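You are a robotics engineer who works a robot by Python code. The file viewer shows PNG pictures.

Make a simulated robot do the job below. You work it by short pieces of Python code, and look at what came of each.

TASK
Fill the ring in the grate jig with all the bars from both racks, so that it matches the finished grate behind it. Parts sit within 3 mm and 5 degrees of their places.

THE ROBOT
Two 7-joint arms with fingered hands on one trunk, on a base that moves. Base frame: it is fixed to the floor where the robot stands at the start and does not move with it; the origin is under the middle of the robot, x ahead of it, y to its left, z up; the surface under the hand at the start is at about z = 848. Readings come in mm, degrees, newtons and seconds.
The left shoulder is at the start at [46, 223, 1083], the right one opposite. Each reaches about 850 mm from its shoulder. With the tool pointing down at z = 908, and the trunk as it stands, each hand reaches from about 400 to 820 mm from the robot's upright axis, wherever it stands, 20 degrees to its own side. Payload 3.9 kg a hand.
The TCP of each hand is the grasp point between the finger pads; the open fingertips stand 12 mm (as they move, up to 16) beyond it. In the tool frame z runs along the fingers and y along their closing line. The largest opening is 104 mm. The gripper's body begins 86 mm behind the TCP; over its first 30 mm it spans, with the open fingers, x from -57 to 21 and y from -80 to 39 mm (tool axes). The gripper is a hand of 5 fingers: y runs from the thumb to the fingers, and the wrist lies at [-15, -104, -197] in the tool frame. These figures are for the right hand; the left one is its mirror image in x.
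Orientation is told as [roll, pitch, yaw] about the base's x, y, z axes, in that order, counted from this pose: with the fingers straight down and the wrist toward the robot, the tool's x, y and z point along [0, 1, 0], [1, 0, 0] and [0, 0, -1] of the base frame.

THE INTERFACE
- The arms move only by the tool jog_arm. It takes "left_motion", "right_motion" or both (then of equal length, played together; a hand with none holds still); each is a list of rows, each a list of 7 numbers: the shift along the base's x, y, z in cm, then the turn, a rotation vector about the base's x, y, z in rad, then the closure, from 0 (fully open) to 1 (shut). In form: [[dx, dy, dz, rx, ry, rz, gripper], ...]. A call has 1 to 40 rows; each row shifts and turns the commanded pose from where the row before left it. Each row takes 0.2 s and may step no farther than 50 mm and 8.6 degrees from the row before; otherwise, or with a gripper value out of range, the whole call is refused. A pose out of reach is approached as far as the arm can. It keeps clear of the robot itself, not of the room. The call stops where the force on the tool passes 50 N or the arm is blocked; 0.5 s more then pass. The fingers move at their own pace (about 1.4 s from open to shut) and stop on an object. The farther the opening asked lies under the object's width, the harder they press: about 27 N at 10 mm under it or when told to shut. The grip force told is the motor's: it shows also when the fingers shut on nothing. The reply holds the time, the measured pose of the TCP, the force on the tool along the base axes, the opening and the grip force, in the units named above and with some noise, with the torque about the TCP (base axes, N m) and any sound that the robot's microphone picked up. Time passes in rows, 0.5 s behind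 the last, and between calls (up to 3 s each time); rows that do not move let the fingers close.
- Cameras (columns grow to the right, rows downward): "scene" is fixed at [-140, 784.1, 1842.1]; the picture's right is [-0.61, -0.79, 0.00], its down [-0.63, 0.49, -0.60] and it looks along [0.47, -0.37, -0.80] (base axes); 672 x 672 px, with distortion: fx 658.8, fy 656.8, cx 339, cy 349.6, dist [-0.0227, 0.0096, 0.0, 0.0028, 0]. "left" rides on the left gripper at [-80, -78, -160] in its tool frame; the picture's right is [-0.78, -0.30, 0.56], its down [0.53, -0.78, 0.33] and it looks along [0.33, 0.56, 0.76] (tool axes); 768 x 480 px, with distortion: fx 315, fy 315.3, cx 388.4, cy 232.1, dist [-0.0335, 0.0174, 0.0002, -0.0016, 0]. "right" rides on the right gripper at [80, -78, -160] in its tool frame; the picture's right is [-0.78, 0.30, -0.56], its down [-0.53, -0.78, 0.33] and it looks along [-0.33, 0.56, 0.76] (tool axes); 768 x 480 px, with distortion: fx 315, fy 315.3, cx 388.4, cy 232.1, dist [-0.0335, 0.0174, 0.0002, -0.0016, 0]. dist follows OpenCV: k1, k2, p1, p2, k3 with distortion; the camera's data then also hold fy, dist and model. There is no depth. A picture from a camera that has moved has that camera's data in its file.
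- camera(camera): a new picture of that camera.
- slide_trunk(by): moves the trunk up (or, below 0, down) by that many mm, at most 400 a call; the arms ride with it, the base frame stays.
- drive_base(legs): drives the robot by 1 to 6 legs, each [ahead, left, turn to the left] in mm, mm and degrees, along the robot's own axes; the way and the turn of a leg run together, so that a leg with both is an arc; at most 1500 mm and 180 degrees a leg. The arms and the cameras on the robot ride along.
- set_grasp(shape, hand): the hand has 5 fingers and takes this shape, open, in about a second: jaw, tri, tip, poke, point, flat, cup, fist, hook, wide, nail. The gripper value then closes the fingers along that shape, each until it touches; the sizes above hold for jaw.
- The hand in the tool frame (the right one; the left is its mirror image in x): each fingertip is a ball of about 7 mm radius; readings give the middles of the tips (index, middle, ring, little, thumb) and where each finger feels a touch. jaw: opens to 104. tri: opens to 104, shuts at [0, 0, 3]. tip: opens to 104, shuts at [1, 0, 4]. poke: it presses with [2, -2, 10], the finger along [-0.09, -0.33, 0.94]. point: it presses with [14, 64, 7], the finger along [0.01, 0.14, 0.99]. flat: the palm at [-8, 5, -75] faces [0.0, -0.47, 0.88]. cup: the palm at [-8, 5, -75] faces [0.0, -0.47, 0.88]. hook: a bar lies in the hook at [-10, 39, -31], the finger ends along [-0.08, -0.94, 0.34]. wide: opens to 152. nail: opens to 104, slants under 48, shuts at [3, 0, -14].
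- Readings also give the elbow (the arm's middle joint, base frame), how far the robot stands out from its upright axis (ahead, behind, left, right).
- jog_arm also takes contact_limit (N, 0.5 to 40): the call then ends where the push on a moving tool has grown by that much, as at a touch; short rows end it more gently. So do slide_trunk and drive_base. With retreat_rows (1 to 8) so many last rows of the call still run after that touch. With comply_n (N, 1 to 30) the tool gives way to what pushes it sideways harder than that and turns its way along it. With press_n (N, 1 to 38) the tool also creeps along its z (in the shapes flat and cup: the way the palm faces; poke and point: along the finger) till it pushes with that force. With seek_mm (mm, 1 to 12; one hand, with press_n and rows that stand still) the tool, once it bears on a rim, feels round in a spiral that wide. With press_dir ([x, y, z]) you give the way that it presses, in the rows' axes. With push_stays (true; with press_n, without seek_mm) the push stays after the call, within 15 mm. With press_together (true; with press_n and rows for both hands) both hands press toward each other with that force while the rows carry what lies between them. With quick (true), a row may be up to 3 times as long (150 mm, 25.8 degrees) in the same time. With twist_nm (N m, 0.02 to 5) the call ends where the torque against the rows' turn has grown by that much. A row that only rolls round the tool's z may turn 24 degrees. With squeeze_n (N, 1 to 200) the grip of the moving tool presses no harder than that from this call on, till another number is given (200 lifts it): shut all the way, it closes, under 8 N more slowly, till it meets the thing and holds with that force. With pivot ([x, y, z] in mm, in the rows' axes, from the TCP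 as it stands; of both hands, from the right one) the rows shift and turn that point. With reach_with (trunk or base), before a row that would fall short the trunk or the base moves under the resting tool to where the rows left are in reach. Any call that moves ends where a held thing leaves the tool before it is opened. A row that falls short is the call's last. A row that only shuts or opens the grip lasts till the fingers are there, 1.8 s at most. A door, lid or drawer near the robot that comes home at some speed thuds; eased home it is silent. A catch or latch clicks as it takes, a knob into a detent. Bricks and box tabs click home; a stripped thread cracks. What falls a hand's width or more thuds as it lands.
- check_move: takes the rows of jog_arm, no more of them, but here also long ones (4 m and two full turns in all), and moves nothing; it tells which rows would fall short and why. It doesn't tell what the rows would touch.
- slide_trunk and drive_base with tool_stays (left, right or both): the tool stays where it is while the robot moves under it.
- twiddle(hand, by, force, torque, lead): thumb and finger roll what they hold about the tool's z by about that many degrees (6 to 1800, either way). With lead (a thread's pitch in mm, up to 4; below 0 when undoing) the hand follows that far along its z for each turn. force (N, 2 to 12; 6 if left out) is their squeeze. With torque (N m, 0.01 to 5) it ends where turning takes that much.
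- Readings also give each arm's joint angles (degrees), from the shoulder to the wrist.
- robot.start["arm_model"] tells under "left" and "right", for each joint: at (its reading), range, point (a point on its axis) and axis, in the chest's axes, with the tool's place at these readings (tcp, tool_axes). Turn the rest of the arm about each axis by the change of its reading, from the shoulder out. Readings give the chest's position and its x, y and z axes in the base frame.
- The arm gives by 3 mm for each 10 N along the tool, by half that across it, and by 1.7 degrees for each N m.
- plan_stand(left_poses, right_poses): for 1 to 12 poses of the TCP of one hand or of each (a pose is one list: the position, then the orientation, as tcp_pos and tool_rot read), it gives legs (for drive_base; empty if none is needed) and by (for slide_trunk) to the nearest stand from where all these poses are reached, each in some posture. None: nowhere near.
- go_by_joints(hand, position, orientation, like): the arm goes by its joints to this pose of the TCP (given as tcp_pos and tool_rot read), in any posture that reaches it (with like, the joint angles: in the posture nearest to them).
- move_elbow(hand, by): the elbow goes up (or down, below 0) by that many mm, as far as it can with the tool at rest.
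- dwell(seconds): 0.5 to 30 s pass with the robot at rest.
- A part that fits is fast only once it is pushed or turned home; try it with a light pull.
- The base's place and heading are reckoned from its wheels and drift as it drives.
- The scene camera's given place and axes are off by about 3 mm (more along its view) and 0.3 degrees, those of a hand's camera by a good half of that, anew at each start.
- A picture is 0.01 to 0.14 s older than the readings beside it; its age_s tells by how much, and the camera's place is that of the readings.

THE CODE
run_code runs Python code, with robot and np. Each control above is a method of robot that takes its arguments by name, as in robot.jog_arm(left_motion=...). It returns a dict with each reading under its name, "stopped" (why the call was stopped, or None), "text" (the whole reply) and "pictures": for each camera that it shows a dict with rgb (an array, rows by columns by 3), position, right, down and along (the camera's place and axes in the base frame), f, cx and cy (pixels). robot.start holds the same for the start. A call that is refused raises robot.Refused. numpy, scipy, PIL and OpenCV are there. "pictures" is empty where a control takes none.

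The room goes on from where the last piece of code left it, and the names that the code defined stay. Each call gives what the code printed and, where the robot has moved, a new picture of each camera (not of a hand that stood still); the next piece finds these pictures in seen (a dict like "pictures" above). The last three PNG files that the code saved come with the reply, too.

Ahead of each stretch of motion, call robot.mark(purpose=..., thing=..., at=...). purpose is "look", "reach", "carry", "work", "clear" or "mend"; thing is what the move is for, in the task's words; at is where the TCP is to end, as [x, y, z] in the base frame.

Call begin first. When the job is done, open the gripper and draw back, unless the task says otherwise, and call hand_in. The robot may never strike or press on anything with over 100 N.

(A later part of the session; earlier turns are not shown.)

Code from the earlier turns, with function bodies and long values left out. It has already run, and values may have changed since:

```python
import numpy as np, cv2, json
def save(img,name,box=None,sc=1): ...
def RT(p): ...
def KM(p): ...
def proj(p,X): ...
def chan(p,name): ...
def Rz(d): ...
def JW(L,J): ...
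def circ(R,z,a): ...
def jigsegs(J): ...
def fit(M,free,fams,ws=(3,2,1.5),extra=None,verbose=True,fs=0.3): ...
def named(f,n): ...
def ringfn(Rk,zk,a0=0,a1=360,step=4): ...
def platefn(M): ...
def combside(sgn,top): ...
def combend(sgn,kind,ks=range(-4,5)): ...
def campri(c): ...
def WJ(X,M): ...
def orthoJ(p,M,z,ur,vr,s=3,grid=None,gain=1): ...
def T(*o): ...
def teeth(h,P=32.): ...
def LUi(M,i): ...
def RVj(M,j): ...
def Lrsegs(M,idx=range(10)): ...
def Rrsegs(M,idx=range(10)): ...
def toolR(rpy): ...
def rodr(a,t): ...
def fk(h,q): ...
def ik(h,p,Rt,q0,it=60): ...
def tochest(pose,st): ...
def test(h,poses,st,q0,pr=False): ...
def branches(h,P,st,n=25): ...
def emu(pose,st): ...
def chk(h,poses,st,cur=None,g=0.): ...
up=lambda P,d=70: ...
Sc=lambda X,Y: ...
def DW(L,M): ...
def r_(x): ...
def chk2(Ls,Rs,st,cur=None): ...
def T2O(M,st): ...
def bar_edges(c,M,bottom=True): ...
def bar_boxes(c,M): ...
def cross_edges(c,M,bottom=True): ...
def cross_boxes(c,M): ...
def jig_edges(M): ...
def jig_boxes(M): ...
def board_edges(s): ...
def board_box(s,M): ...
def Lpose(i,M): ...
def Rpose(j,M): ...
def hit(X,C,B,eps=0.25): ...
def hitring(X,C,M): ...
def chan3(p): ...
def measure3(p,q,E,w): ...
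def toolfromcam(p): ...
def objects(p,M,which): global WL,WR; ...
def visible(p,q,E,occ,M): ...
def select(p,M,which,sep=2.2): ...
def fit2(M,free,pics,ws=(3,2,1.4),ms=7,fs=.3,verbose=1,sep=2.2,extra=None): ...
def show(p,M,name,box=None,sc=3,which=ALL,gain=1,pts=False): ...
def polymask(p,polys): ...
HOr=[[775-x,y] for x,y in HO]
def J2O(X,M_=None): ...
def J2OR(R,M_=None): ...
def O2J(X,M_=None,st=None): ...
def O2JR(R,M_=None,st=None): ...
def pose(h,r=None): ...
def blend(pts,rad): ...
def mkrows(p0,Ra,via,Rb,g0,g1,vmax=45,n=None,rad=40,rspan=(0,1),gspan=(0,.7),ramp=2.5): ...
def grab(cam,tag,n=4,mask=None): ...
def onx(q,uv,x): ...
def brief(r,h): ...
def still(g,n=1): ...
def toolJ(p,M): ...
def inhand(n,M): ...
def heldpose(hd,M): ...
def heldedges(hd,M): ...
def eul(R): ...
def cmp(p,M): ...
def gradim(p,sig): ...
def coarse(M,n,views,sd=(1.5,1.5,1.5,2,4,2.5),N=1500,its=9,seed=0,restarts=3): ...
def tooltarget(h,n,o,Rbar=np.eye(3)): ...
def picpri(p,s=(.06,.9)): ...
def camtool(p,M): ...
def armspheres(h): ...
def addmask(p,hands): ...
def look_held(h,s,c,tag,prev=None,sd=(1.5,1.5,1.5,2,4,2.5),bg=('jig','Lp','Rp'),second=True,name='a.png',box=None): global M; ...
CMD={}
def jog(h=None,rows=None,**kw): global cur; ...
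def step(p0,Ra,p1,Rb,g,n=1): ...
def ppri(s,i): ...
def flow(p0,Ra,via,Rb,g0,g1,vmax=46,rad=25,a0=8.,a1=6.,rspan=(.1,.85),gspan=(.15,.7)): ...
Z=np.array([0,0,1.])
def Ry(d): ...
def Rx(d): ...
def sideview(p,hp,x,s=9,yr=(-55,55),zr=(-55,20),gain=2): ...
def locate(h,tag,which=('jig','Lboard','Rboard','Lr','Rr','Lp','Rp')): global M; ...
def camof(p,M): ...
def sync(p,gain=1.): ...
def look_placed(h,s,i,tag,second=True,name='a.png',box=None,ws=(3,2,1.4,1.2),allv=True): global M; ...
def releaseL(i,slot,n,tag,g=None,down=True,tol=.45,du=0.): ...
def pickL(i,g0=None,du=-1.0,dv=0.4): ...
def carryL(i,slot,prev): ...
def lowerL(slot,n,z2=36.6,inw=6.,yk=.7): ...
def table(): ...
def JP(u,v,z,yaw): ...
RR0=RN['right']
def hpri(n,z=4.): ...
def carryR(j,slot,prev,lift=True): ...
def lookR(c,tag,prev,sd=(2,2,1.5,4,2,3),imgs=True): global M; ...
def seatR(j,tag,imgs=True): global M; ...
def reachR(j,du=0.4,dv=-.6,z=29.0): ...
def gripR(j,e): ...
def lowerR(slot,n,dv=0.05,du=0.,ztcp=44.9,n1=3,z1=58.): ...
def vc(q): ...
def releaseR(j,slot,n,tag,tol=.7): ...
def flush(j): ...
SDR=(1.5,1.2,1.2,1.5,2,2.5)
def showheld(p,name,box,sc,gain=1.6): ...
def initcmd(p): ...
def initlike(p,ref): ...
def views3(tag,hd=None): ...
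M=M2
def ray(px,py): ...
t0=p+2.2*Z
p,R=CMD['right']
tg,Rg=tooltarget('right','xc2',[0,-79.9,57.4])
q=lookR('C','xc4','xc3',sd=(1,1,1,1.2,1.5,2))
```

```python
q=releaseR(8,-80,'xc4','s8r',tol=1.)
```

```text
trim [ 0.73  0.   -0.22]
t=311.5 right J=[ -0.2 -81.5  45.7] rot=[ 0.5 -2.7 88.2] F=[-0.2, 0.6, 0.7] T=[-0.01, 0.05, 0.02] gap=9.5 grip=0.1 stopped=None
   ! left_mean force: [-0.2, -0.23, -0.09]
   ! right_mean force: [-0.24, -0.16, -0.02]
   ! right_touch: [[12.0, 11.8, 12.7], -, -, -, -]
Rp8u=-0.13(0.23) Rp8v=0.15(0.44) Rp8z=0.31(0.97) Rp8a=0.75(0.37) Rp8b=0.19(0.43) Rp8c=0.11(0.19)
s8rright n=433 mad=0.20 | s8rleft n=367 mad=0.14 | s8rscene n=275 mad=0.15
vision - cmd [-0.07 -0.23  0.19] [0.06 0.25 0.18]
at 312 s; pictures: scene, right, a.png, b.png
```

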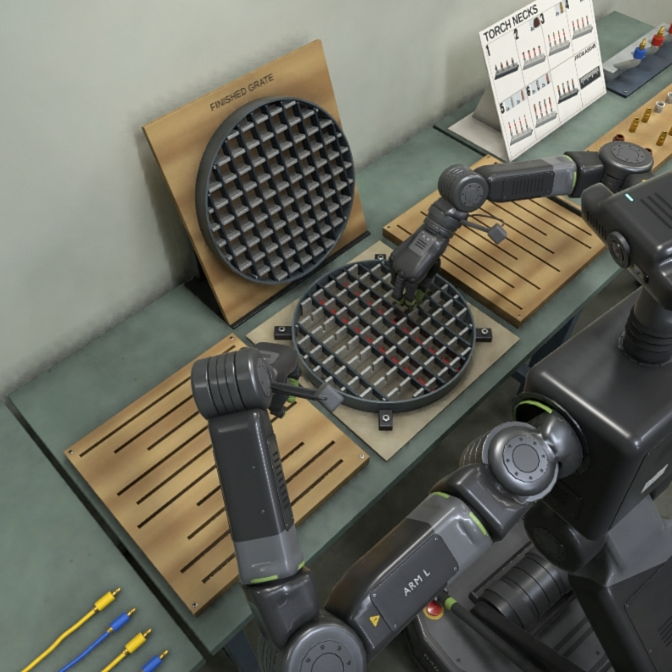

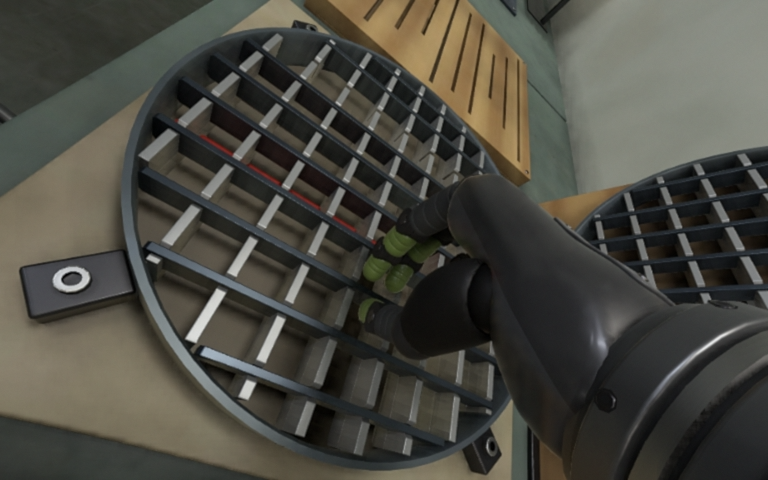

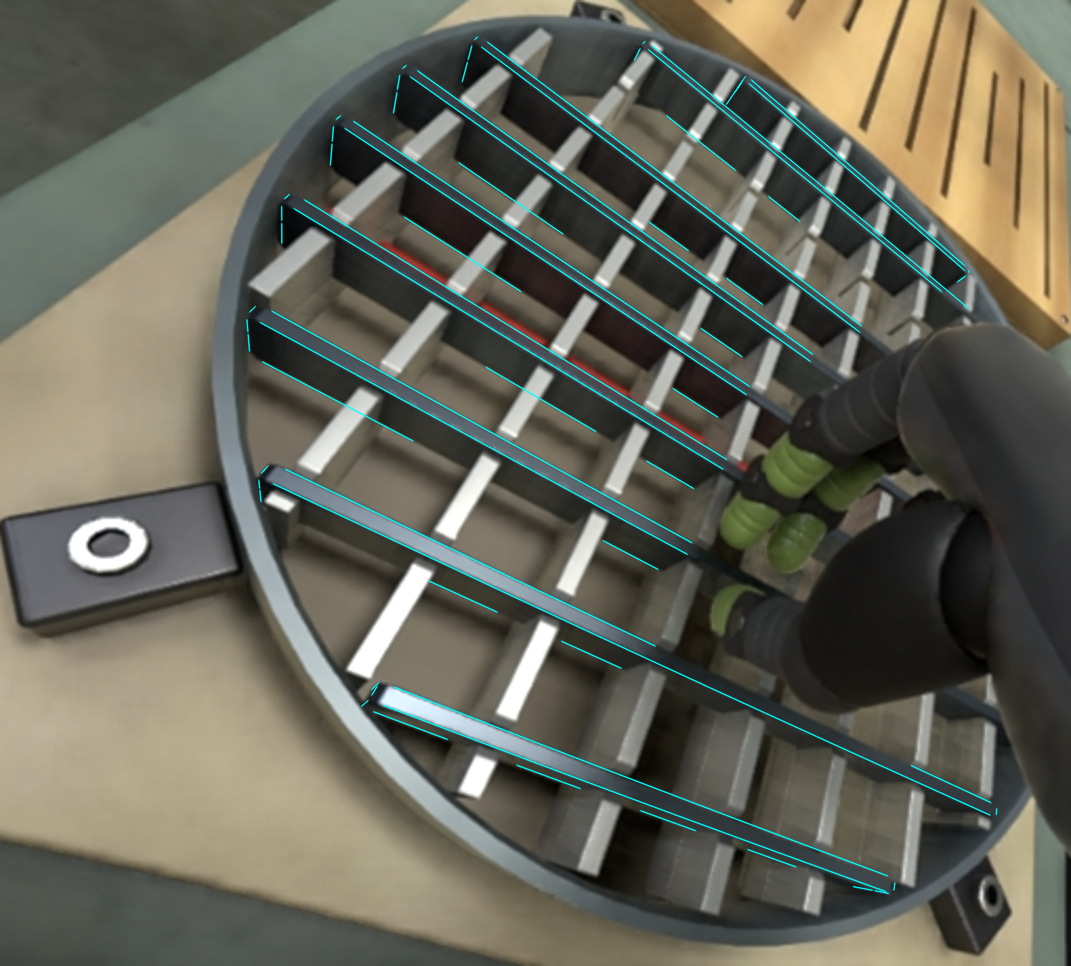

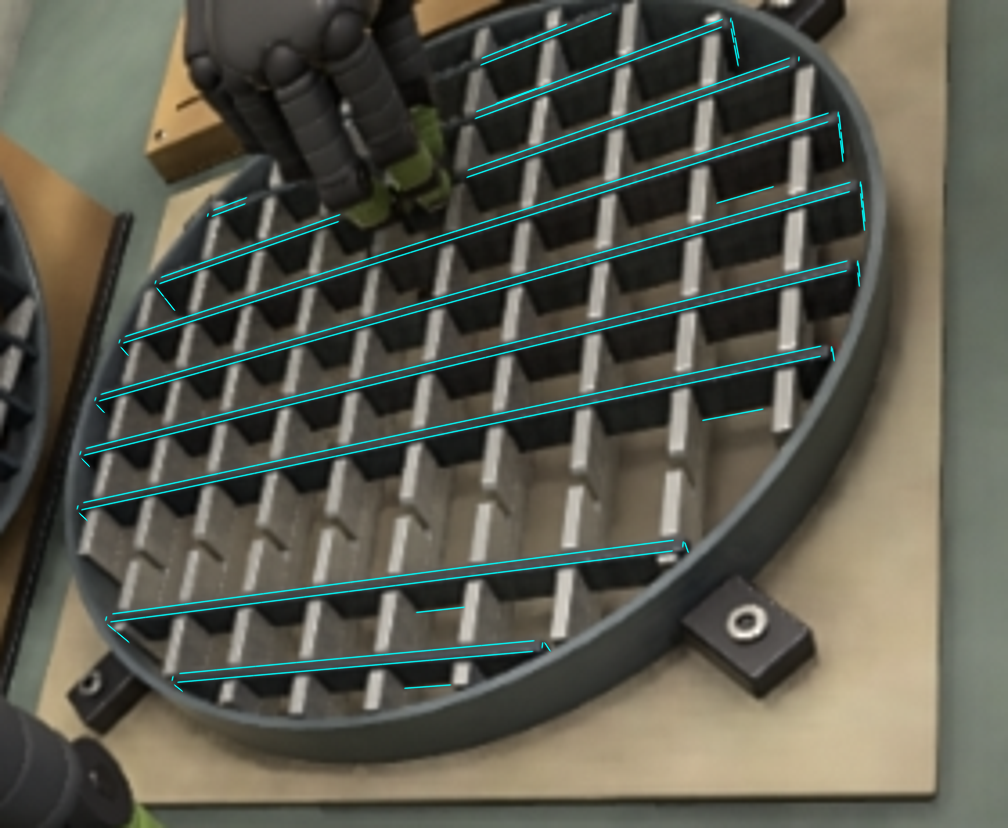

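```python
for k,v in zip('uvzabc',(.4,0.3,1.2,-3.0,-.1,0.7)):M['Hrn'+k]=v
q,e=reachR(9,du=0.4,dv=0.2,z=28.4)
e[1]-=.8
show(q,M,'c.png',(20,20,530,480),2.1,gain=1.25,which=('Rr','Rboard','jig'))
print(e);assert np.abs(e).max()<2.2
q=gripR(9,e)
carryR(9,79.0,'rn')
q=lookR('C','xd0','rn',sd=SDR);vc(q)
```

```text
t=316.5 right J=[  16.9 -540.1   27.6] rot=[-0.2 -0.1 90. ] F=[-0.1, -0.3, -0.5] T=[0.0, -0.01, 0.03] gap=12.3 grip=0.0 stopped=None
KR9right vision tool [  15.02 -539.67   28.52] [-0.05 -0.28  0.01] minus reading [-1.89  0.42  0.94] [-0.15 -0.08 -0.02]
vision - cmd [-0.22 -1.44  0.12] [-0.05 -0.28  0.01]
err [ 0.17  1.15 -0.09]
[ 0.17368938  0.35059821 -0.09437009]
t=317.8 right J=[  17.1 -540.    27.8] rot=[-0.2 -0.1 90.1] F=[0.1, 0.4, 0.1] T=[0.0, -0.04, 0.01] gap=4.1 grip=14.1 stopped=None
   ! left_mean force: [0.21, 0.1, 0.06]
   ! right_mean force: [0.06, -0.16, -0.05]
   ! right_touch: [[8.0, 3.1, 2.6], [-8.2, 2.2, 3.4], -, -, [0.0, -0.8, 1.8]]
[[7.5, 7.5, 2.8], [-8.5, 8.0, 2.5], [-0.2, -6.3, 1.9]]
GR9right vision tool [  16.16 -539.19   27.7 ] [ 0.06 -0.3   0.09] minus reading [-0.95  0.82 -0.08] [-0.04 -0.1  -0.04]
vision - cmd [ 1.1   0.19 -0.79] [ 0.09 -0.08  0.08]
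t=323.9 right J=[ 2.1 78.7 61.9] rot=[ 0.1 -3.1 89.3] F=[0.1, 0.2, -1.6] T=[0.01, -0.01, -0.01] gap=4.1 grip=13.9 stopped=None
   ! left_mean force: [0.03, 0.1, 0.05]
   ! right_mean force: [0.23, 0.0, -1.9]
   ! right_touch: [[8.7, 2.9, 3.0], [-8.9, 3.0, 3.5], -, -, [0.2, -1.5, 1.5]]
[97.2, 7.2, -86.5, 86.5, 102.6, -55.0, -19.8]
coarse [(80.4, [0.1, 0.6, 1.1, -3.0, 0.2, -3.2]), (80.4, [0.2, 0.6, 1.1, -3.1, 0.2, -3.1])] of 157
Hxd0u=0.09(0.13) Hxd0v=0.46(0.11) Hxd0z=1.43(0.18) Hxd0a=-2.64(0.35) Hxd0b=0.19(0.11) Hxd0c=-3.13(0.06)
xd0right n=303 mad=0.28 | xd0left n=307 mad=0.13 | xd0scene n=182 mad=0.13
BAR in jig: o [ 0.49 80.07 64.12] rot [ 0.53  0.43 -3.79]
vision - cmd [ 0.79  0.92 -0.12] [0.17 0.04 0.03]
at 324 s; pictures: scene, right, c.png, a.png, b.png
```

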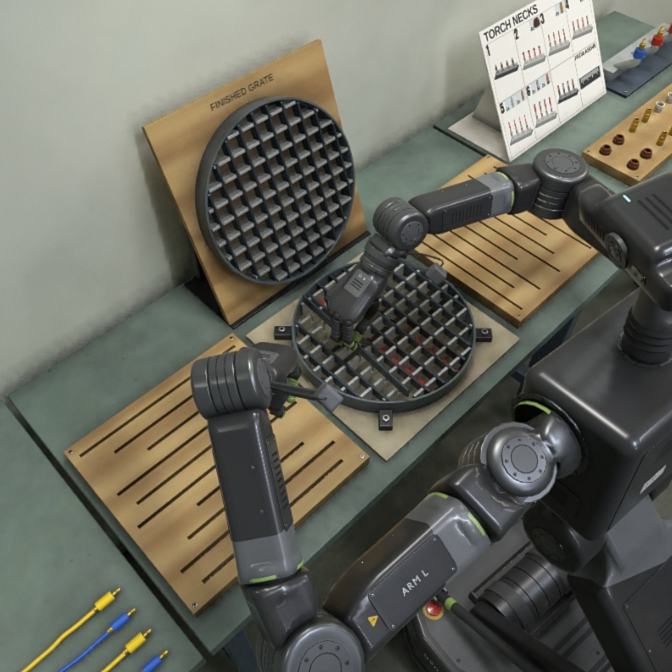

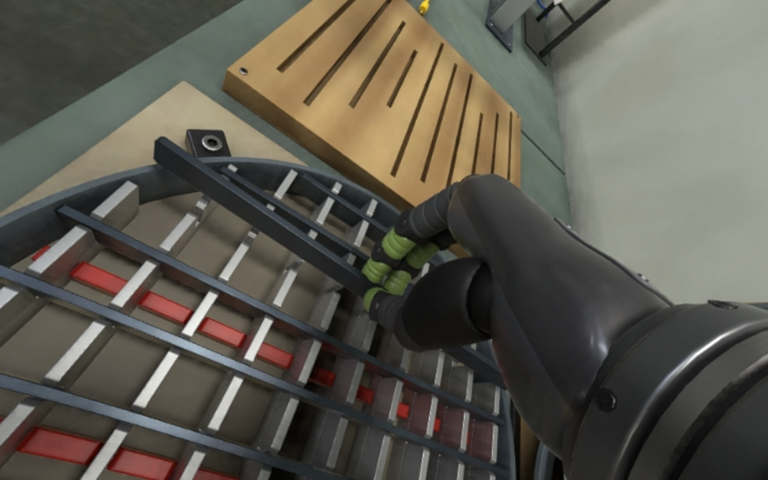

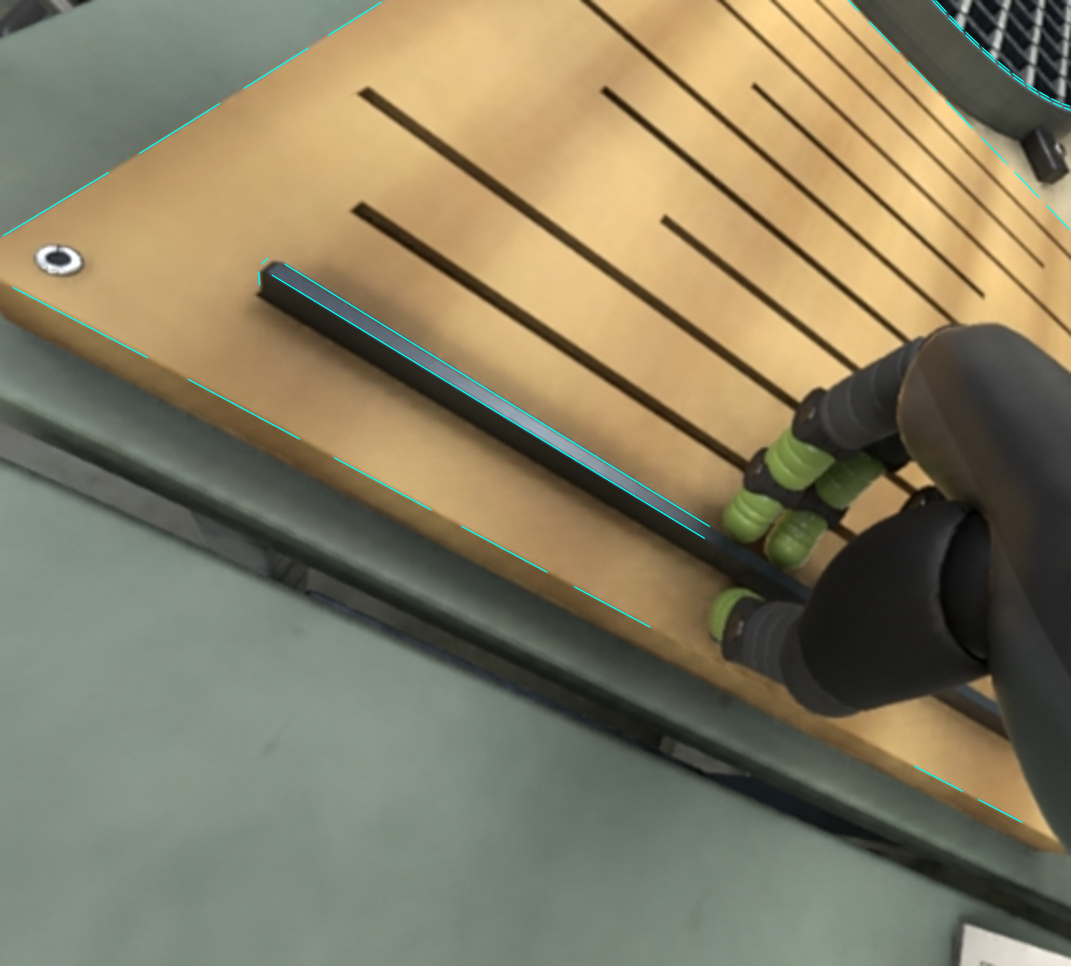

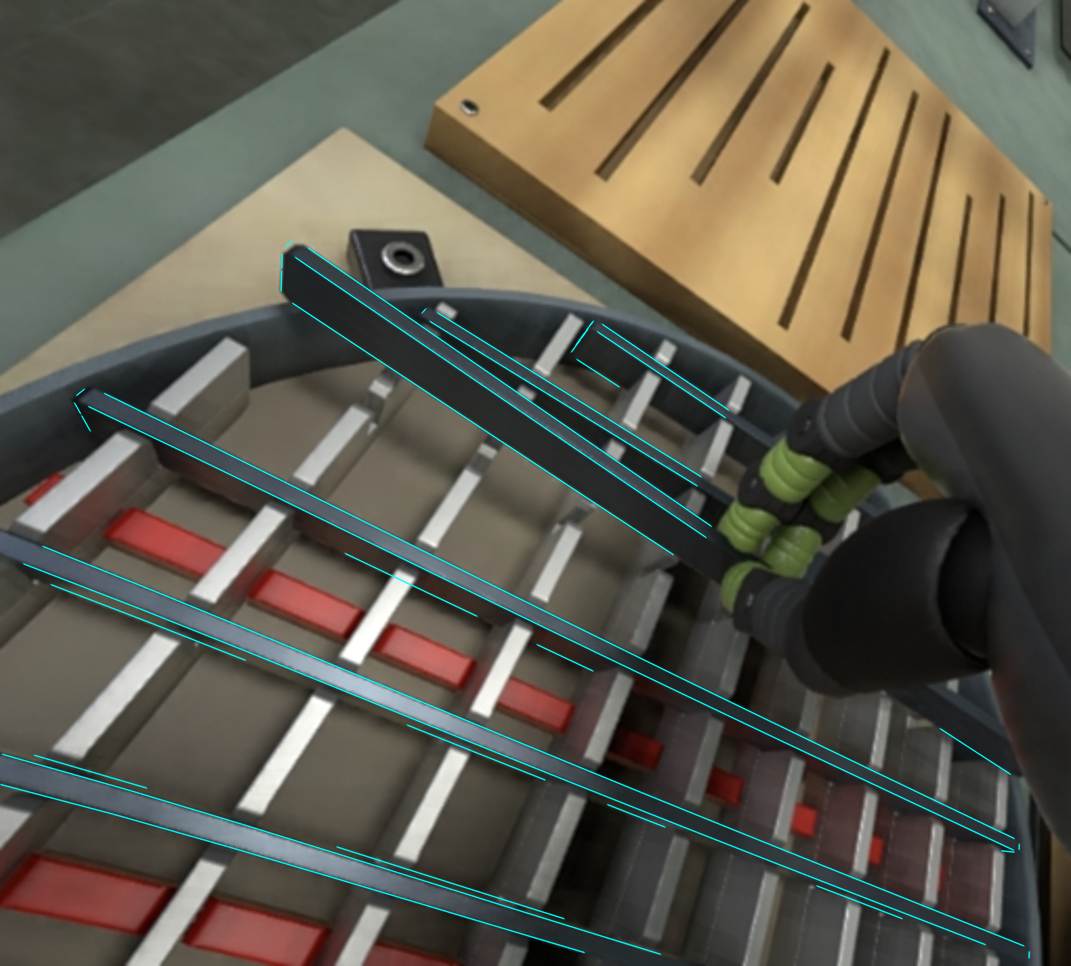

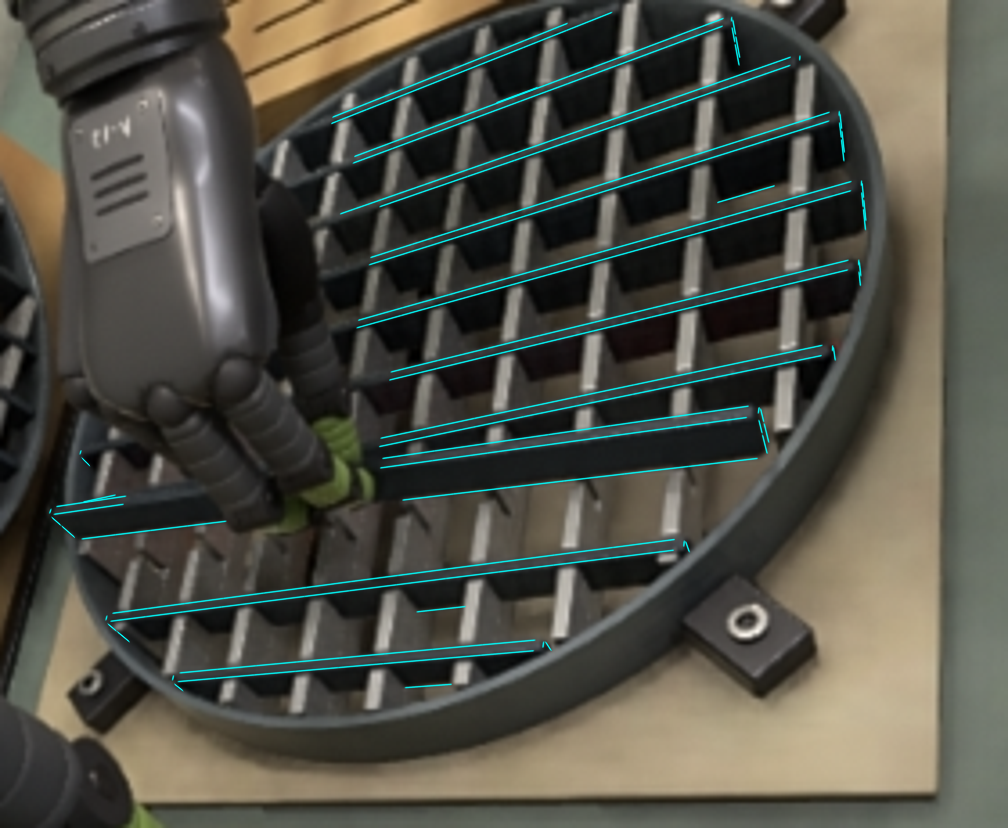

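```python
sync(q,.7)
p,R=CMD['right'];tg,Rg=tooltarget('right','xd0',[0,80.0,58.3],Rz(-.5))
robot.mark(purpose='carry',thing='cross bar',at=list((tg-12*Z).round()))
r=jog('right',step(p,R,tg,Rg,1,5)+still(1,3))
q=lookR('C','xd1','xd0',sd=(1,1,1,1.2,1.5,2.5));vc(q)
```

```text
vision - cmd [ 0.79  0.92 -0.12] [0.17 0.04 0.03]
t=325.6 right J=[ 1.1 79.5 56.7] rot=[-0.3 -3.  92.4] F=[-0.2, 0.2, -1.6] T=[-0.04, 0.04, 0.0] gap=4.1 grip=14.0 stopped=None
   ! left_mean force: [0.03, 0.02, 0.08]
   ! right_mean force: [-0.24, 0.0, -1.7]
   ! right_touch: [[9.2, 2.7, 3.1], [-7.7, 3.7, 2.7], -, -, [-0.1, -1.3, 2.3]]
coarse [(75.0, [-3.2, 0.9, 0.9, -3.0, 0.3, -3.0]), (75.0, [-3.2, 0.9, 0.8, -2.7, 0.3, -3.1])] of 161
Hxd1u=-0.06(0.16) Hxd1v=0.76(0.15) Hxd1z=1.55(0.19) Hxd1a=-3.12(0.37) Hxd1b=0.09(0.11) Hxd1c=-3.04(0.07)
xd1right n=319 mad=0.25 | xd1left n=316 mad=0.14 | xd1scene n=176 mad=0.13
BAR in jig: o [-0.52 79.95 58.97] rot [-0.15 -0.06 -0.58]
vision - cmd [-0.36 -0.32  0.53] [ 0.32  0.05 -0.16]
at 326 s; pictures: scene, right, a.png, b.png
```

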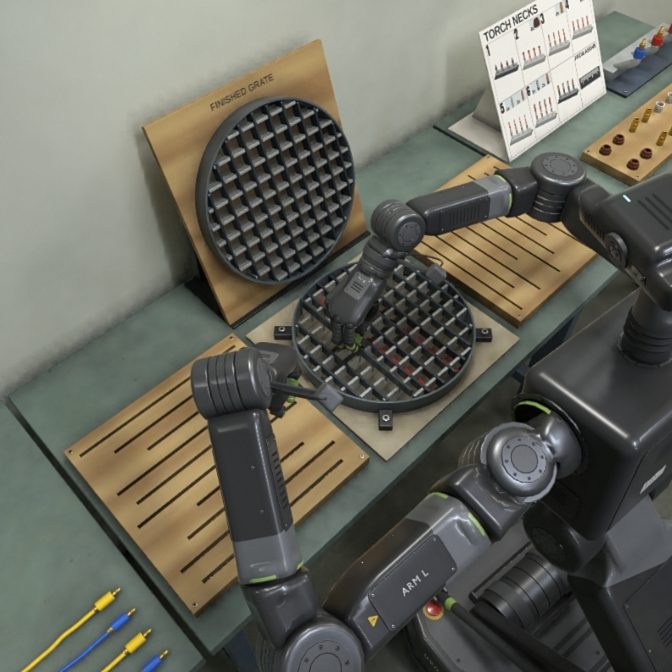

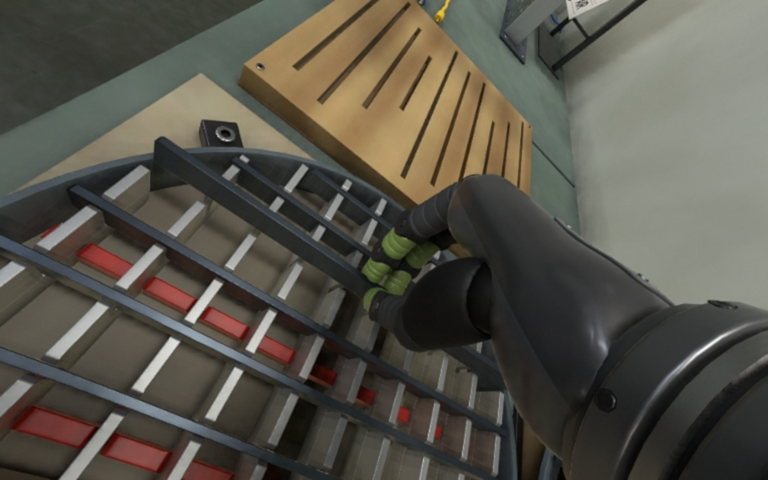

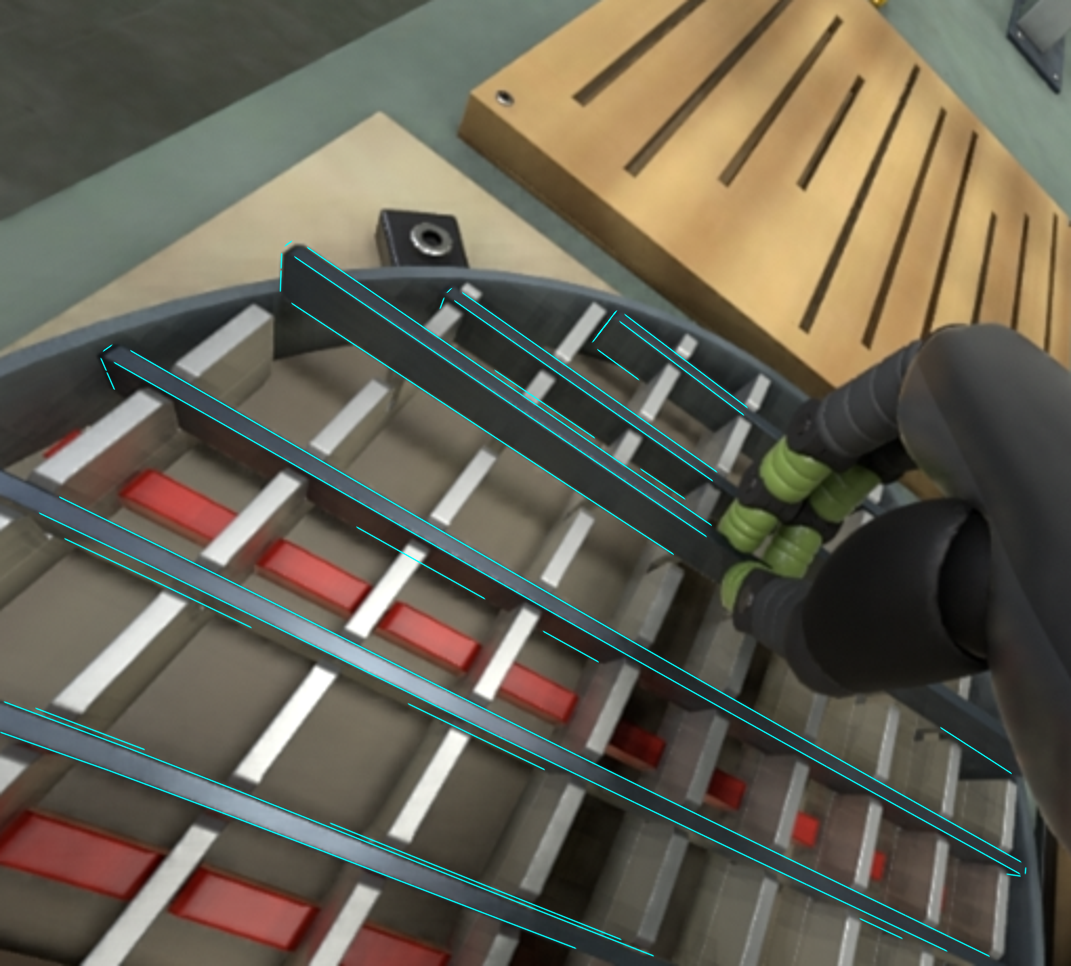

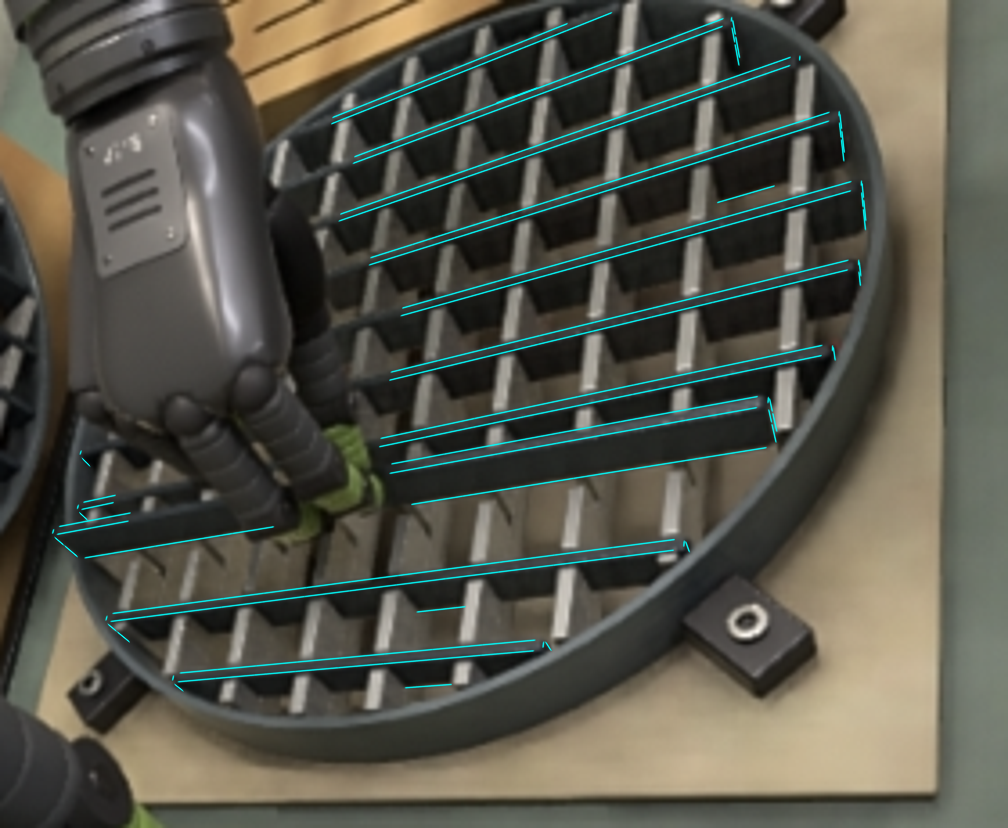

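```python
sync(q,.6)
r=lowerR(80,'xd1',n1=2,dv=0.05,ztcp=45.2,z1=56.8)
q=lookR('C','xd2','xd1',sd=(1,1,1,1.2,1.5,2));vc(q)
```

```text
vision - cmd [-0.36 -0.32  0.53] [ 0.32  0.05 -0.16]
t=327.4 right J=[ 0.5 78.7 43.6] rot=[-0.2 -2.9 93. ] F=[0.2, -0.2, -1.6] T=[-0.02, 0.04, -0.04] gap=3.8 grip=13.7 stopped=None
   ! left_mean force: [0.11, 0.29, -0.3]
   ! right_mean force: [-0.26, 0.63, -1.16]
   ! right_touch: [[9.3, 4.2, 4.2], [-8.5, 3.8, 2.8], -, -, [0.2, -0.5, 2.7]]
coarse [(58.1, [0.6, 1.0, 0.6, -3.3, 0.3, -3.0]), (58.1, [0.6, 1.1, 0.6, -3.3, 0.2, -3.0])] of 123
Hxd2u=0.56(0.16) Hxd2v=0.63(0.15) Hxd2z=1.18(0.31) Hxd2a=-1.90(0.48) Hxd2b=-0.06(0.19) Hxd2c=-3.25(0.08)
xd2right n=311 mad=0.27 | xd2left n=292 mad=0.14 | xd2scene n=168 mad=0.14
BAR in jig: o [ 0.49 79.68 46.36] rot [ 1.02 -0.1  -0.29]
vision - cmd [-0.14 -0.3  -0.05] [-0.21  0.02 -0.08]
at 327 s; pictures: scene, right, a.png, b.png
```

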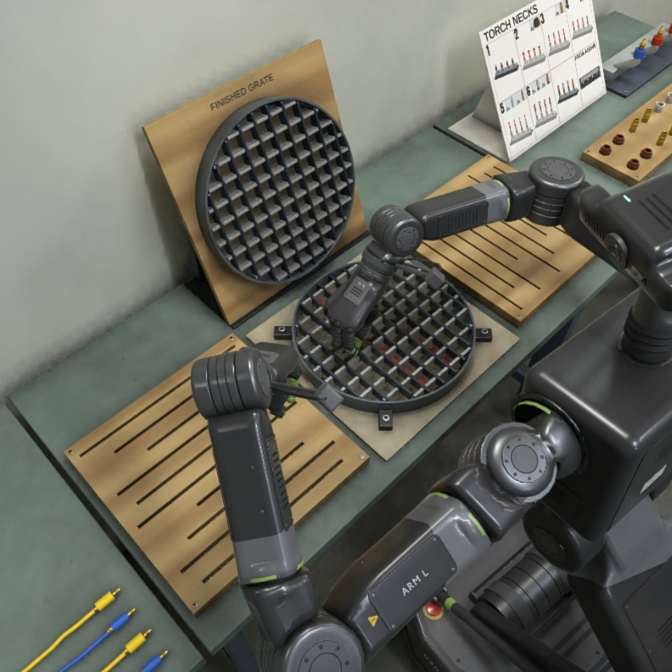

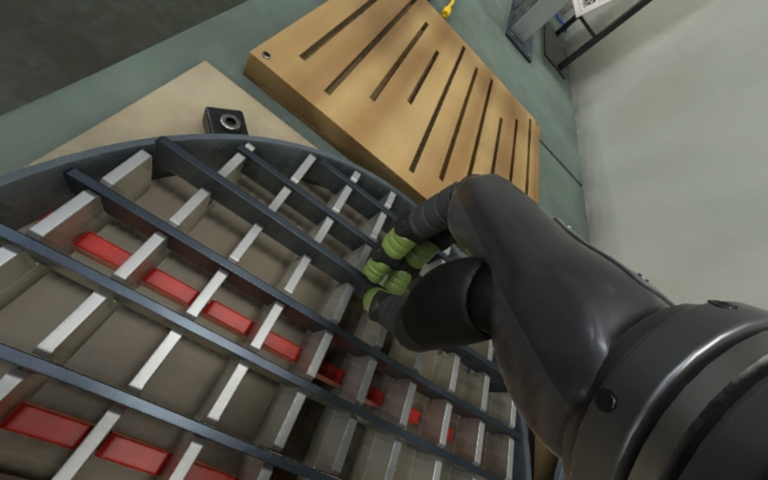

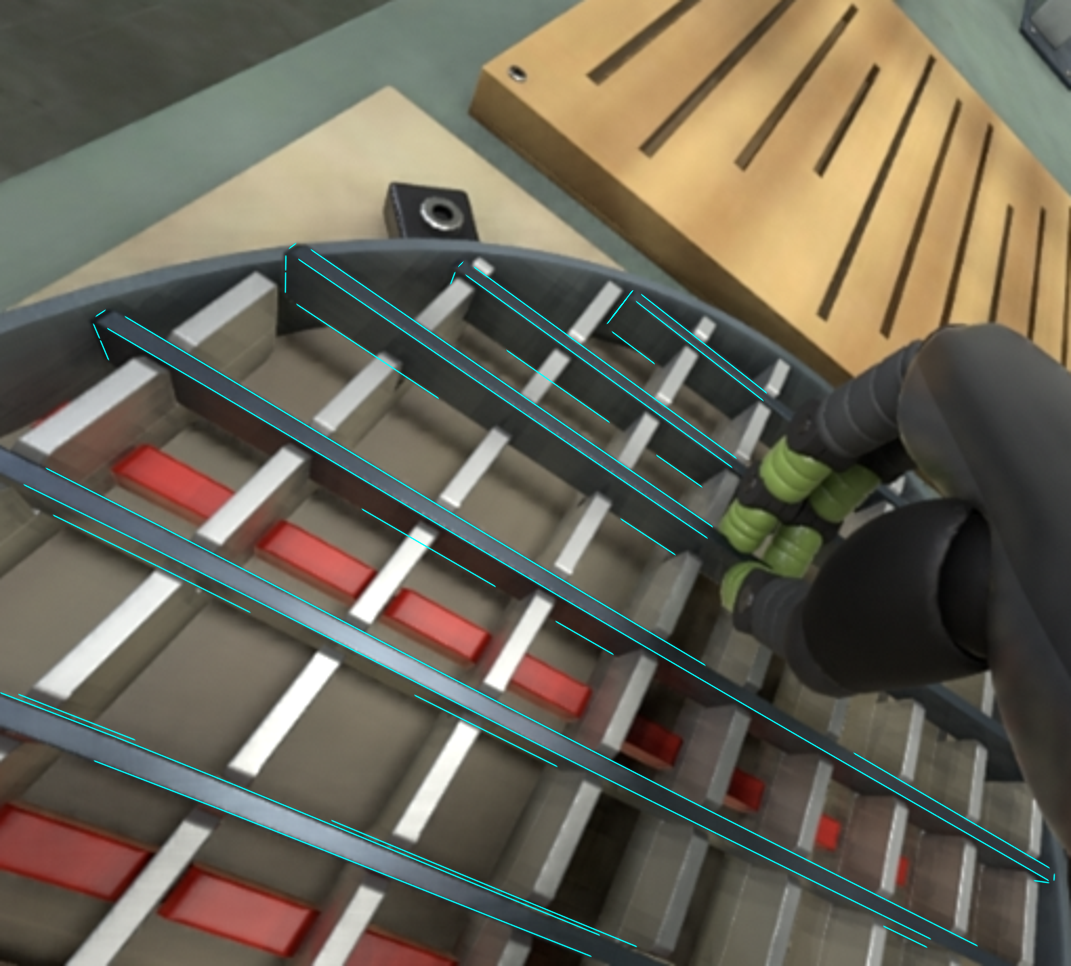

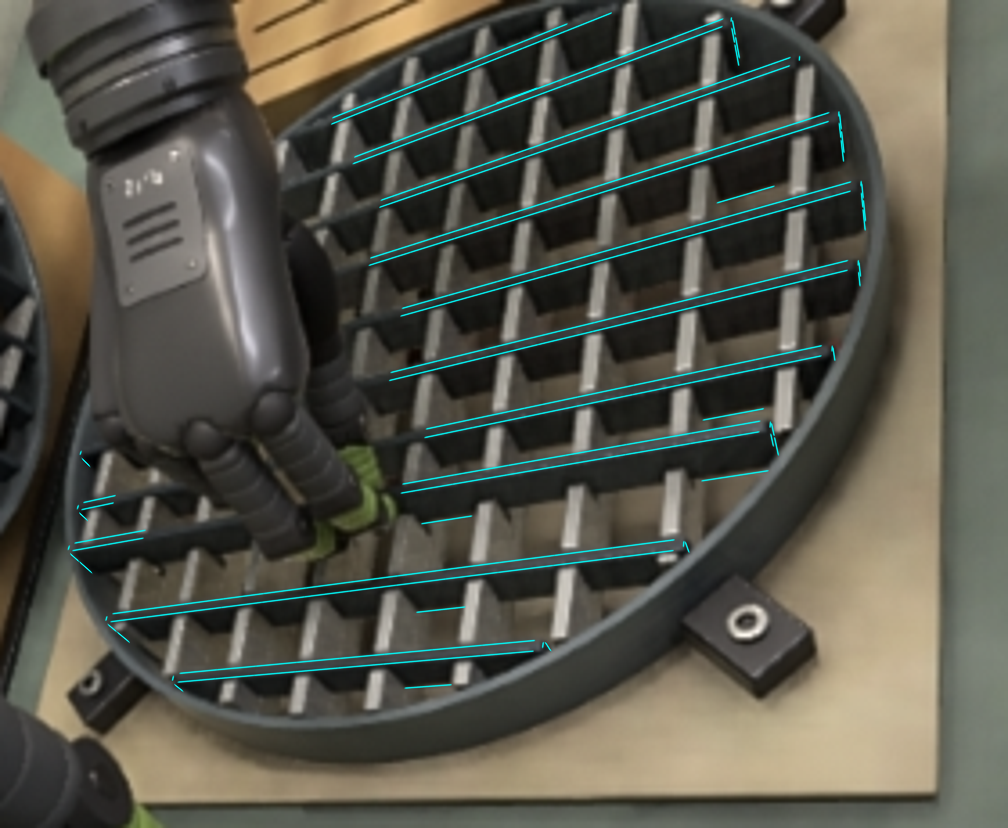

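```python
q=releaseR(9,80,'xd2','s9r',tol=1.)
```

```text
trim [-0.44  0.   -0.45]
t=328.4 right J=[ 0.6 78.9 43.5] rot=[-0.2 -2.9 93. ] F=[0.1, 0.4, 0.4] T=[-0.02, -0.01, 0.01] gap=11.4 grip=0.0 stopped=None
   ! left_mean force: [0.07, -0.25, 0.1]
   ! right_mean force: [-0.01, -0.02, -0.12]
Rp9u=-1.50(0.19) Rp9v=0.13(0.18) Rp9z=0.12(0.40) Rp9a=0.91(0.67) Rp9b=0.05(0.23) Rp9c=0.11(0.10)
s9rright n=318 mad=0.28 | s9rleft n=290 mad=0.13 | s9rscene n=177 mad=0.13
vision - cmd [ 0.09 -0.1  -0.17] [-0.21  0.04 -0.07]
at 328 s; pictures: scene, right, a.png, b.png
```

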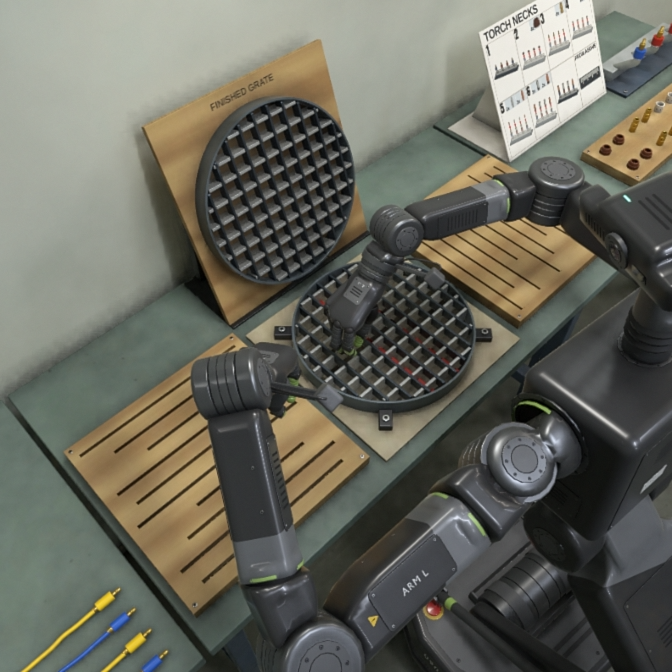

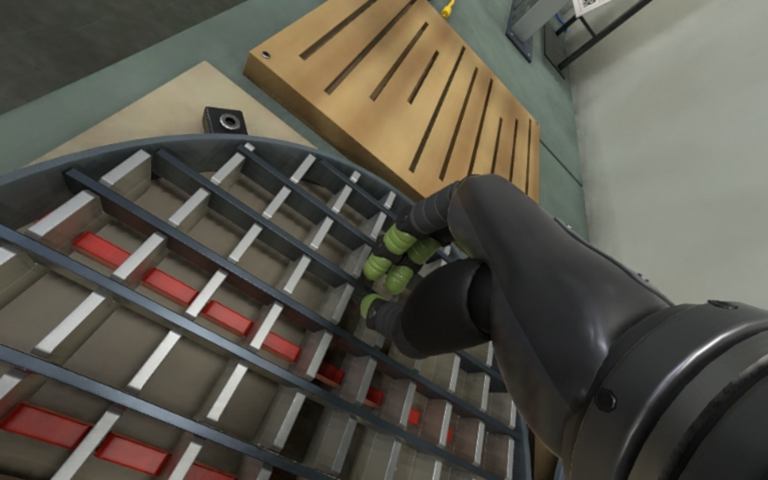

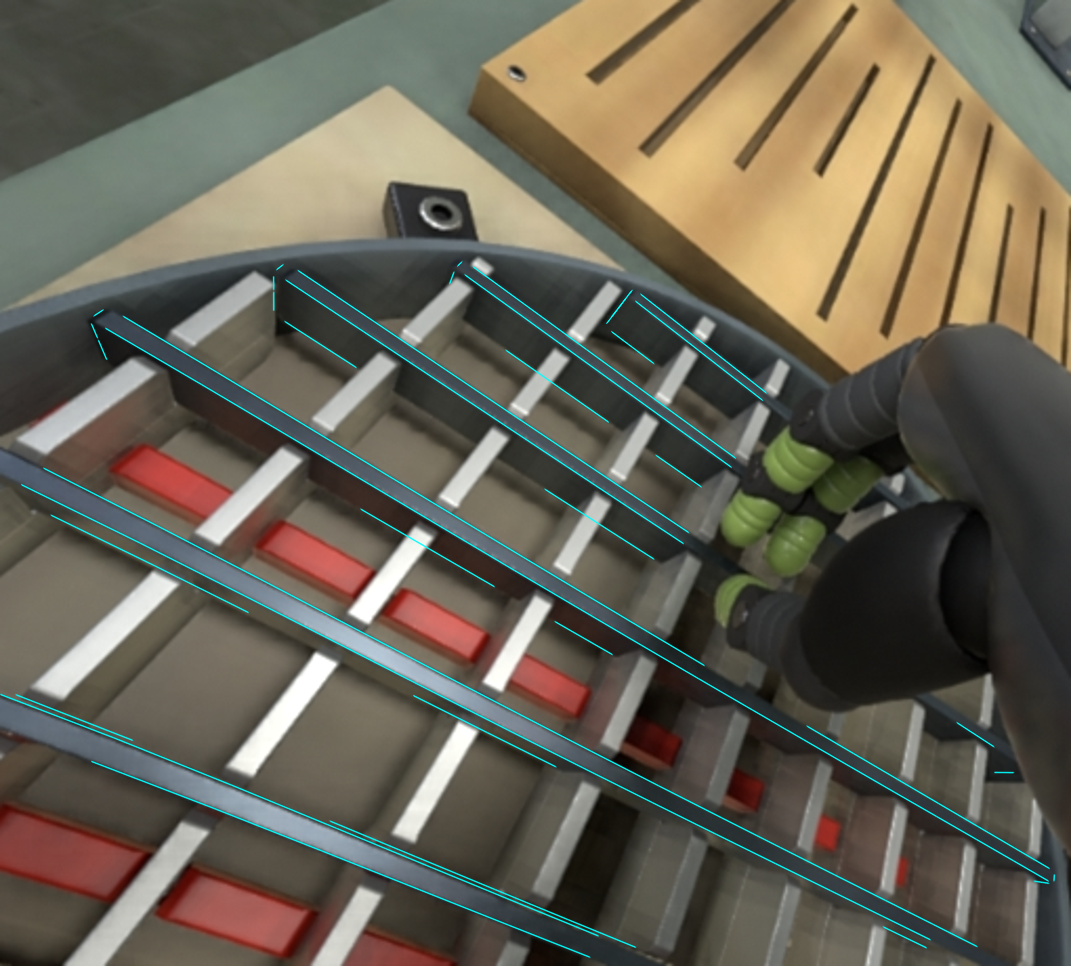

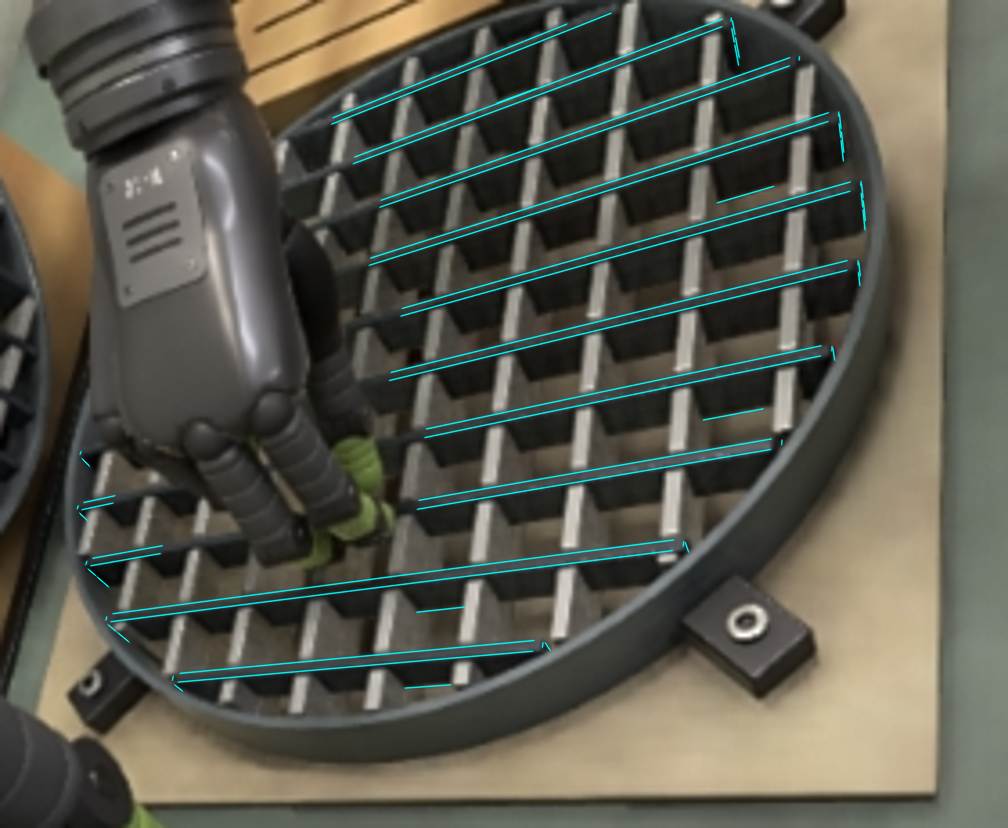

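```python
sync(q,.6)
ang=np.linspace(0,2*np.pi,72);ringP=np.concatenate([np.c_[r_*np.cos(ang),r_*np.sin(ang),np.full(72,36.)] for r_ in(168,120,60)])
qc=camof(q,M);Rc,tc=RT(qc);Rt,tt=toolJ(q,M)
mk=np.zeros((480,768),np.uint8);cv2.fillPoly(mk,[np.array(HOr,np.int32)],1)
for T in[(0,-260,190),(0,-200,190),(20,-160,200),(40,-120,200),(0,-120,220),(-20,-300,200),(60,-60,230),(0,-230,170)]:
    Pj=(ringP-np.array(T))@RR0@Rt.T+tt
    uv=proj(qc,JW(Pj,M));ins=(uv[:,0]>0)&(uv[:,0]<767)&(uv[:,1]>0)&(uv[:,1]<479)
    ok=ins.copy();ok[ins]=mk[uv[ins,1].astype(int),uv[ins,0].astype(int)]==0
    print(T,ins.mean().round(2),ok.mean().round(2),uv.min(0).round(),uv.max(0).round())
```

```text
vision - cmd [ 0.03 -0.04 -0.07] [-0.08  0.01 -0.03]
(0, -260, 190) 1.0 0.85 [258.  55.] [462. 266.]
(0, -200, 190) 1.0 0.81 [227.  75.] [456. 309.]
(20, -160, 200) 1.0 0.92 [183.  85.] [438. 335.]
(40, -120, 200) 1.0 0.94 [131.  91.] [422. 365.]
(0, -120, 220) 1.0 0.86 [175. 121.] [433. 380.]
(-20, -300, 200) 1.0 0.83 [287.  57.] [469. 251.]
(60, -60, 230) 1.0 0.98 [ 52. 123.] [387. 422.]
(0, -230, 170) 1.0 0.79 [247.  54.] [468. 283.]
at 328 s; pictures: none, as the robot has not moved
```

```python
p,R=CMD['right'];tg=J2O(np.array([20,-200,200.]));Rg=J2OR(RR0)
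rows=flow(p,R,[p+55*Z,tg],Rg,.89,0.,rad=25,gspan=(.2,.9))
gl=[w[6] for w in rows];lrows=[[0,0,0,0,0,0,min(g,.89)] for g in gl]
print(robot.check_move(right_motion=rows,left_motion=lrows)['text'].split('\n')[0],len(rows))
robot.mark(purpose='clear',thing='grate',at=list(tg.round()))
r=jog(right_motion=rows,left_motion=lrows)
vs,fr=views3('fin')
M=fit2(M,fr,[(v,('jig','Lp','Rp')) for v in vs],ws=(3.5,2.5,1.6),sep=2.2)
save(np.clip(vs[0]['rgb'][60:330,190:470]*1.3,0,255),'a.png',None,3.8)
save(np.clip(vs[1]['rgb'][0:230,340:620]*1.3,0,255),'b.png',None,3.8)
save(np.clip(vs[2]['rgb'][80:430,180:500]*1.2,0,255),'c.png',None,3.2)
```

```text
every row is in reach 14
t=332.3 left J=[-86.6 309.6 209.7] rot=[ -0.3   0.2 -54.9] F=[0.1, -0.7, 0.1] T=[-0.01, 0.02, 0.01] gap=102.1 grip=0.2 stopped=None
t=332.3 right J=[  21.  -201.7  198.9] rot=[ 0.1  0.  90.1] F=[-0.1, 0.4, 0.7] T=[0.0, 0.0, 0.0] gap=96.0 grip=0.1 stopped=None

finright n=350 mad=0.16 | finleft n=364 mad=0.13 | finscene n=281 mad=0.15
at 336 s; pictures: scene, right, left, a.png, b.png, c.png
```

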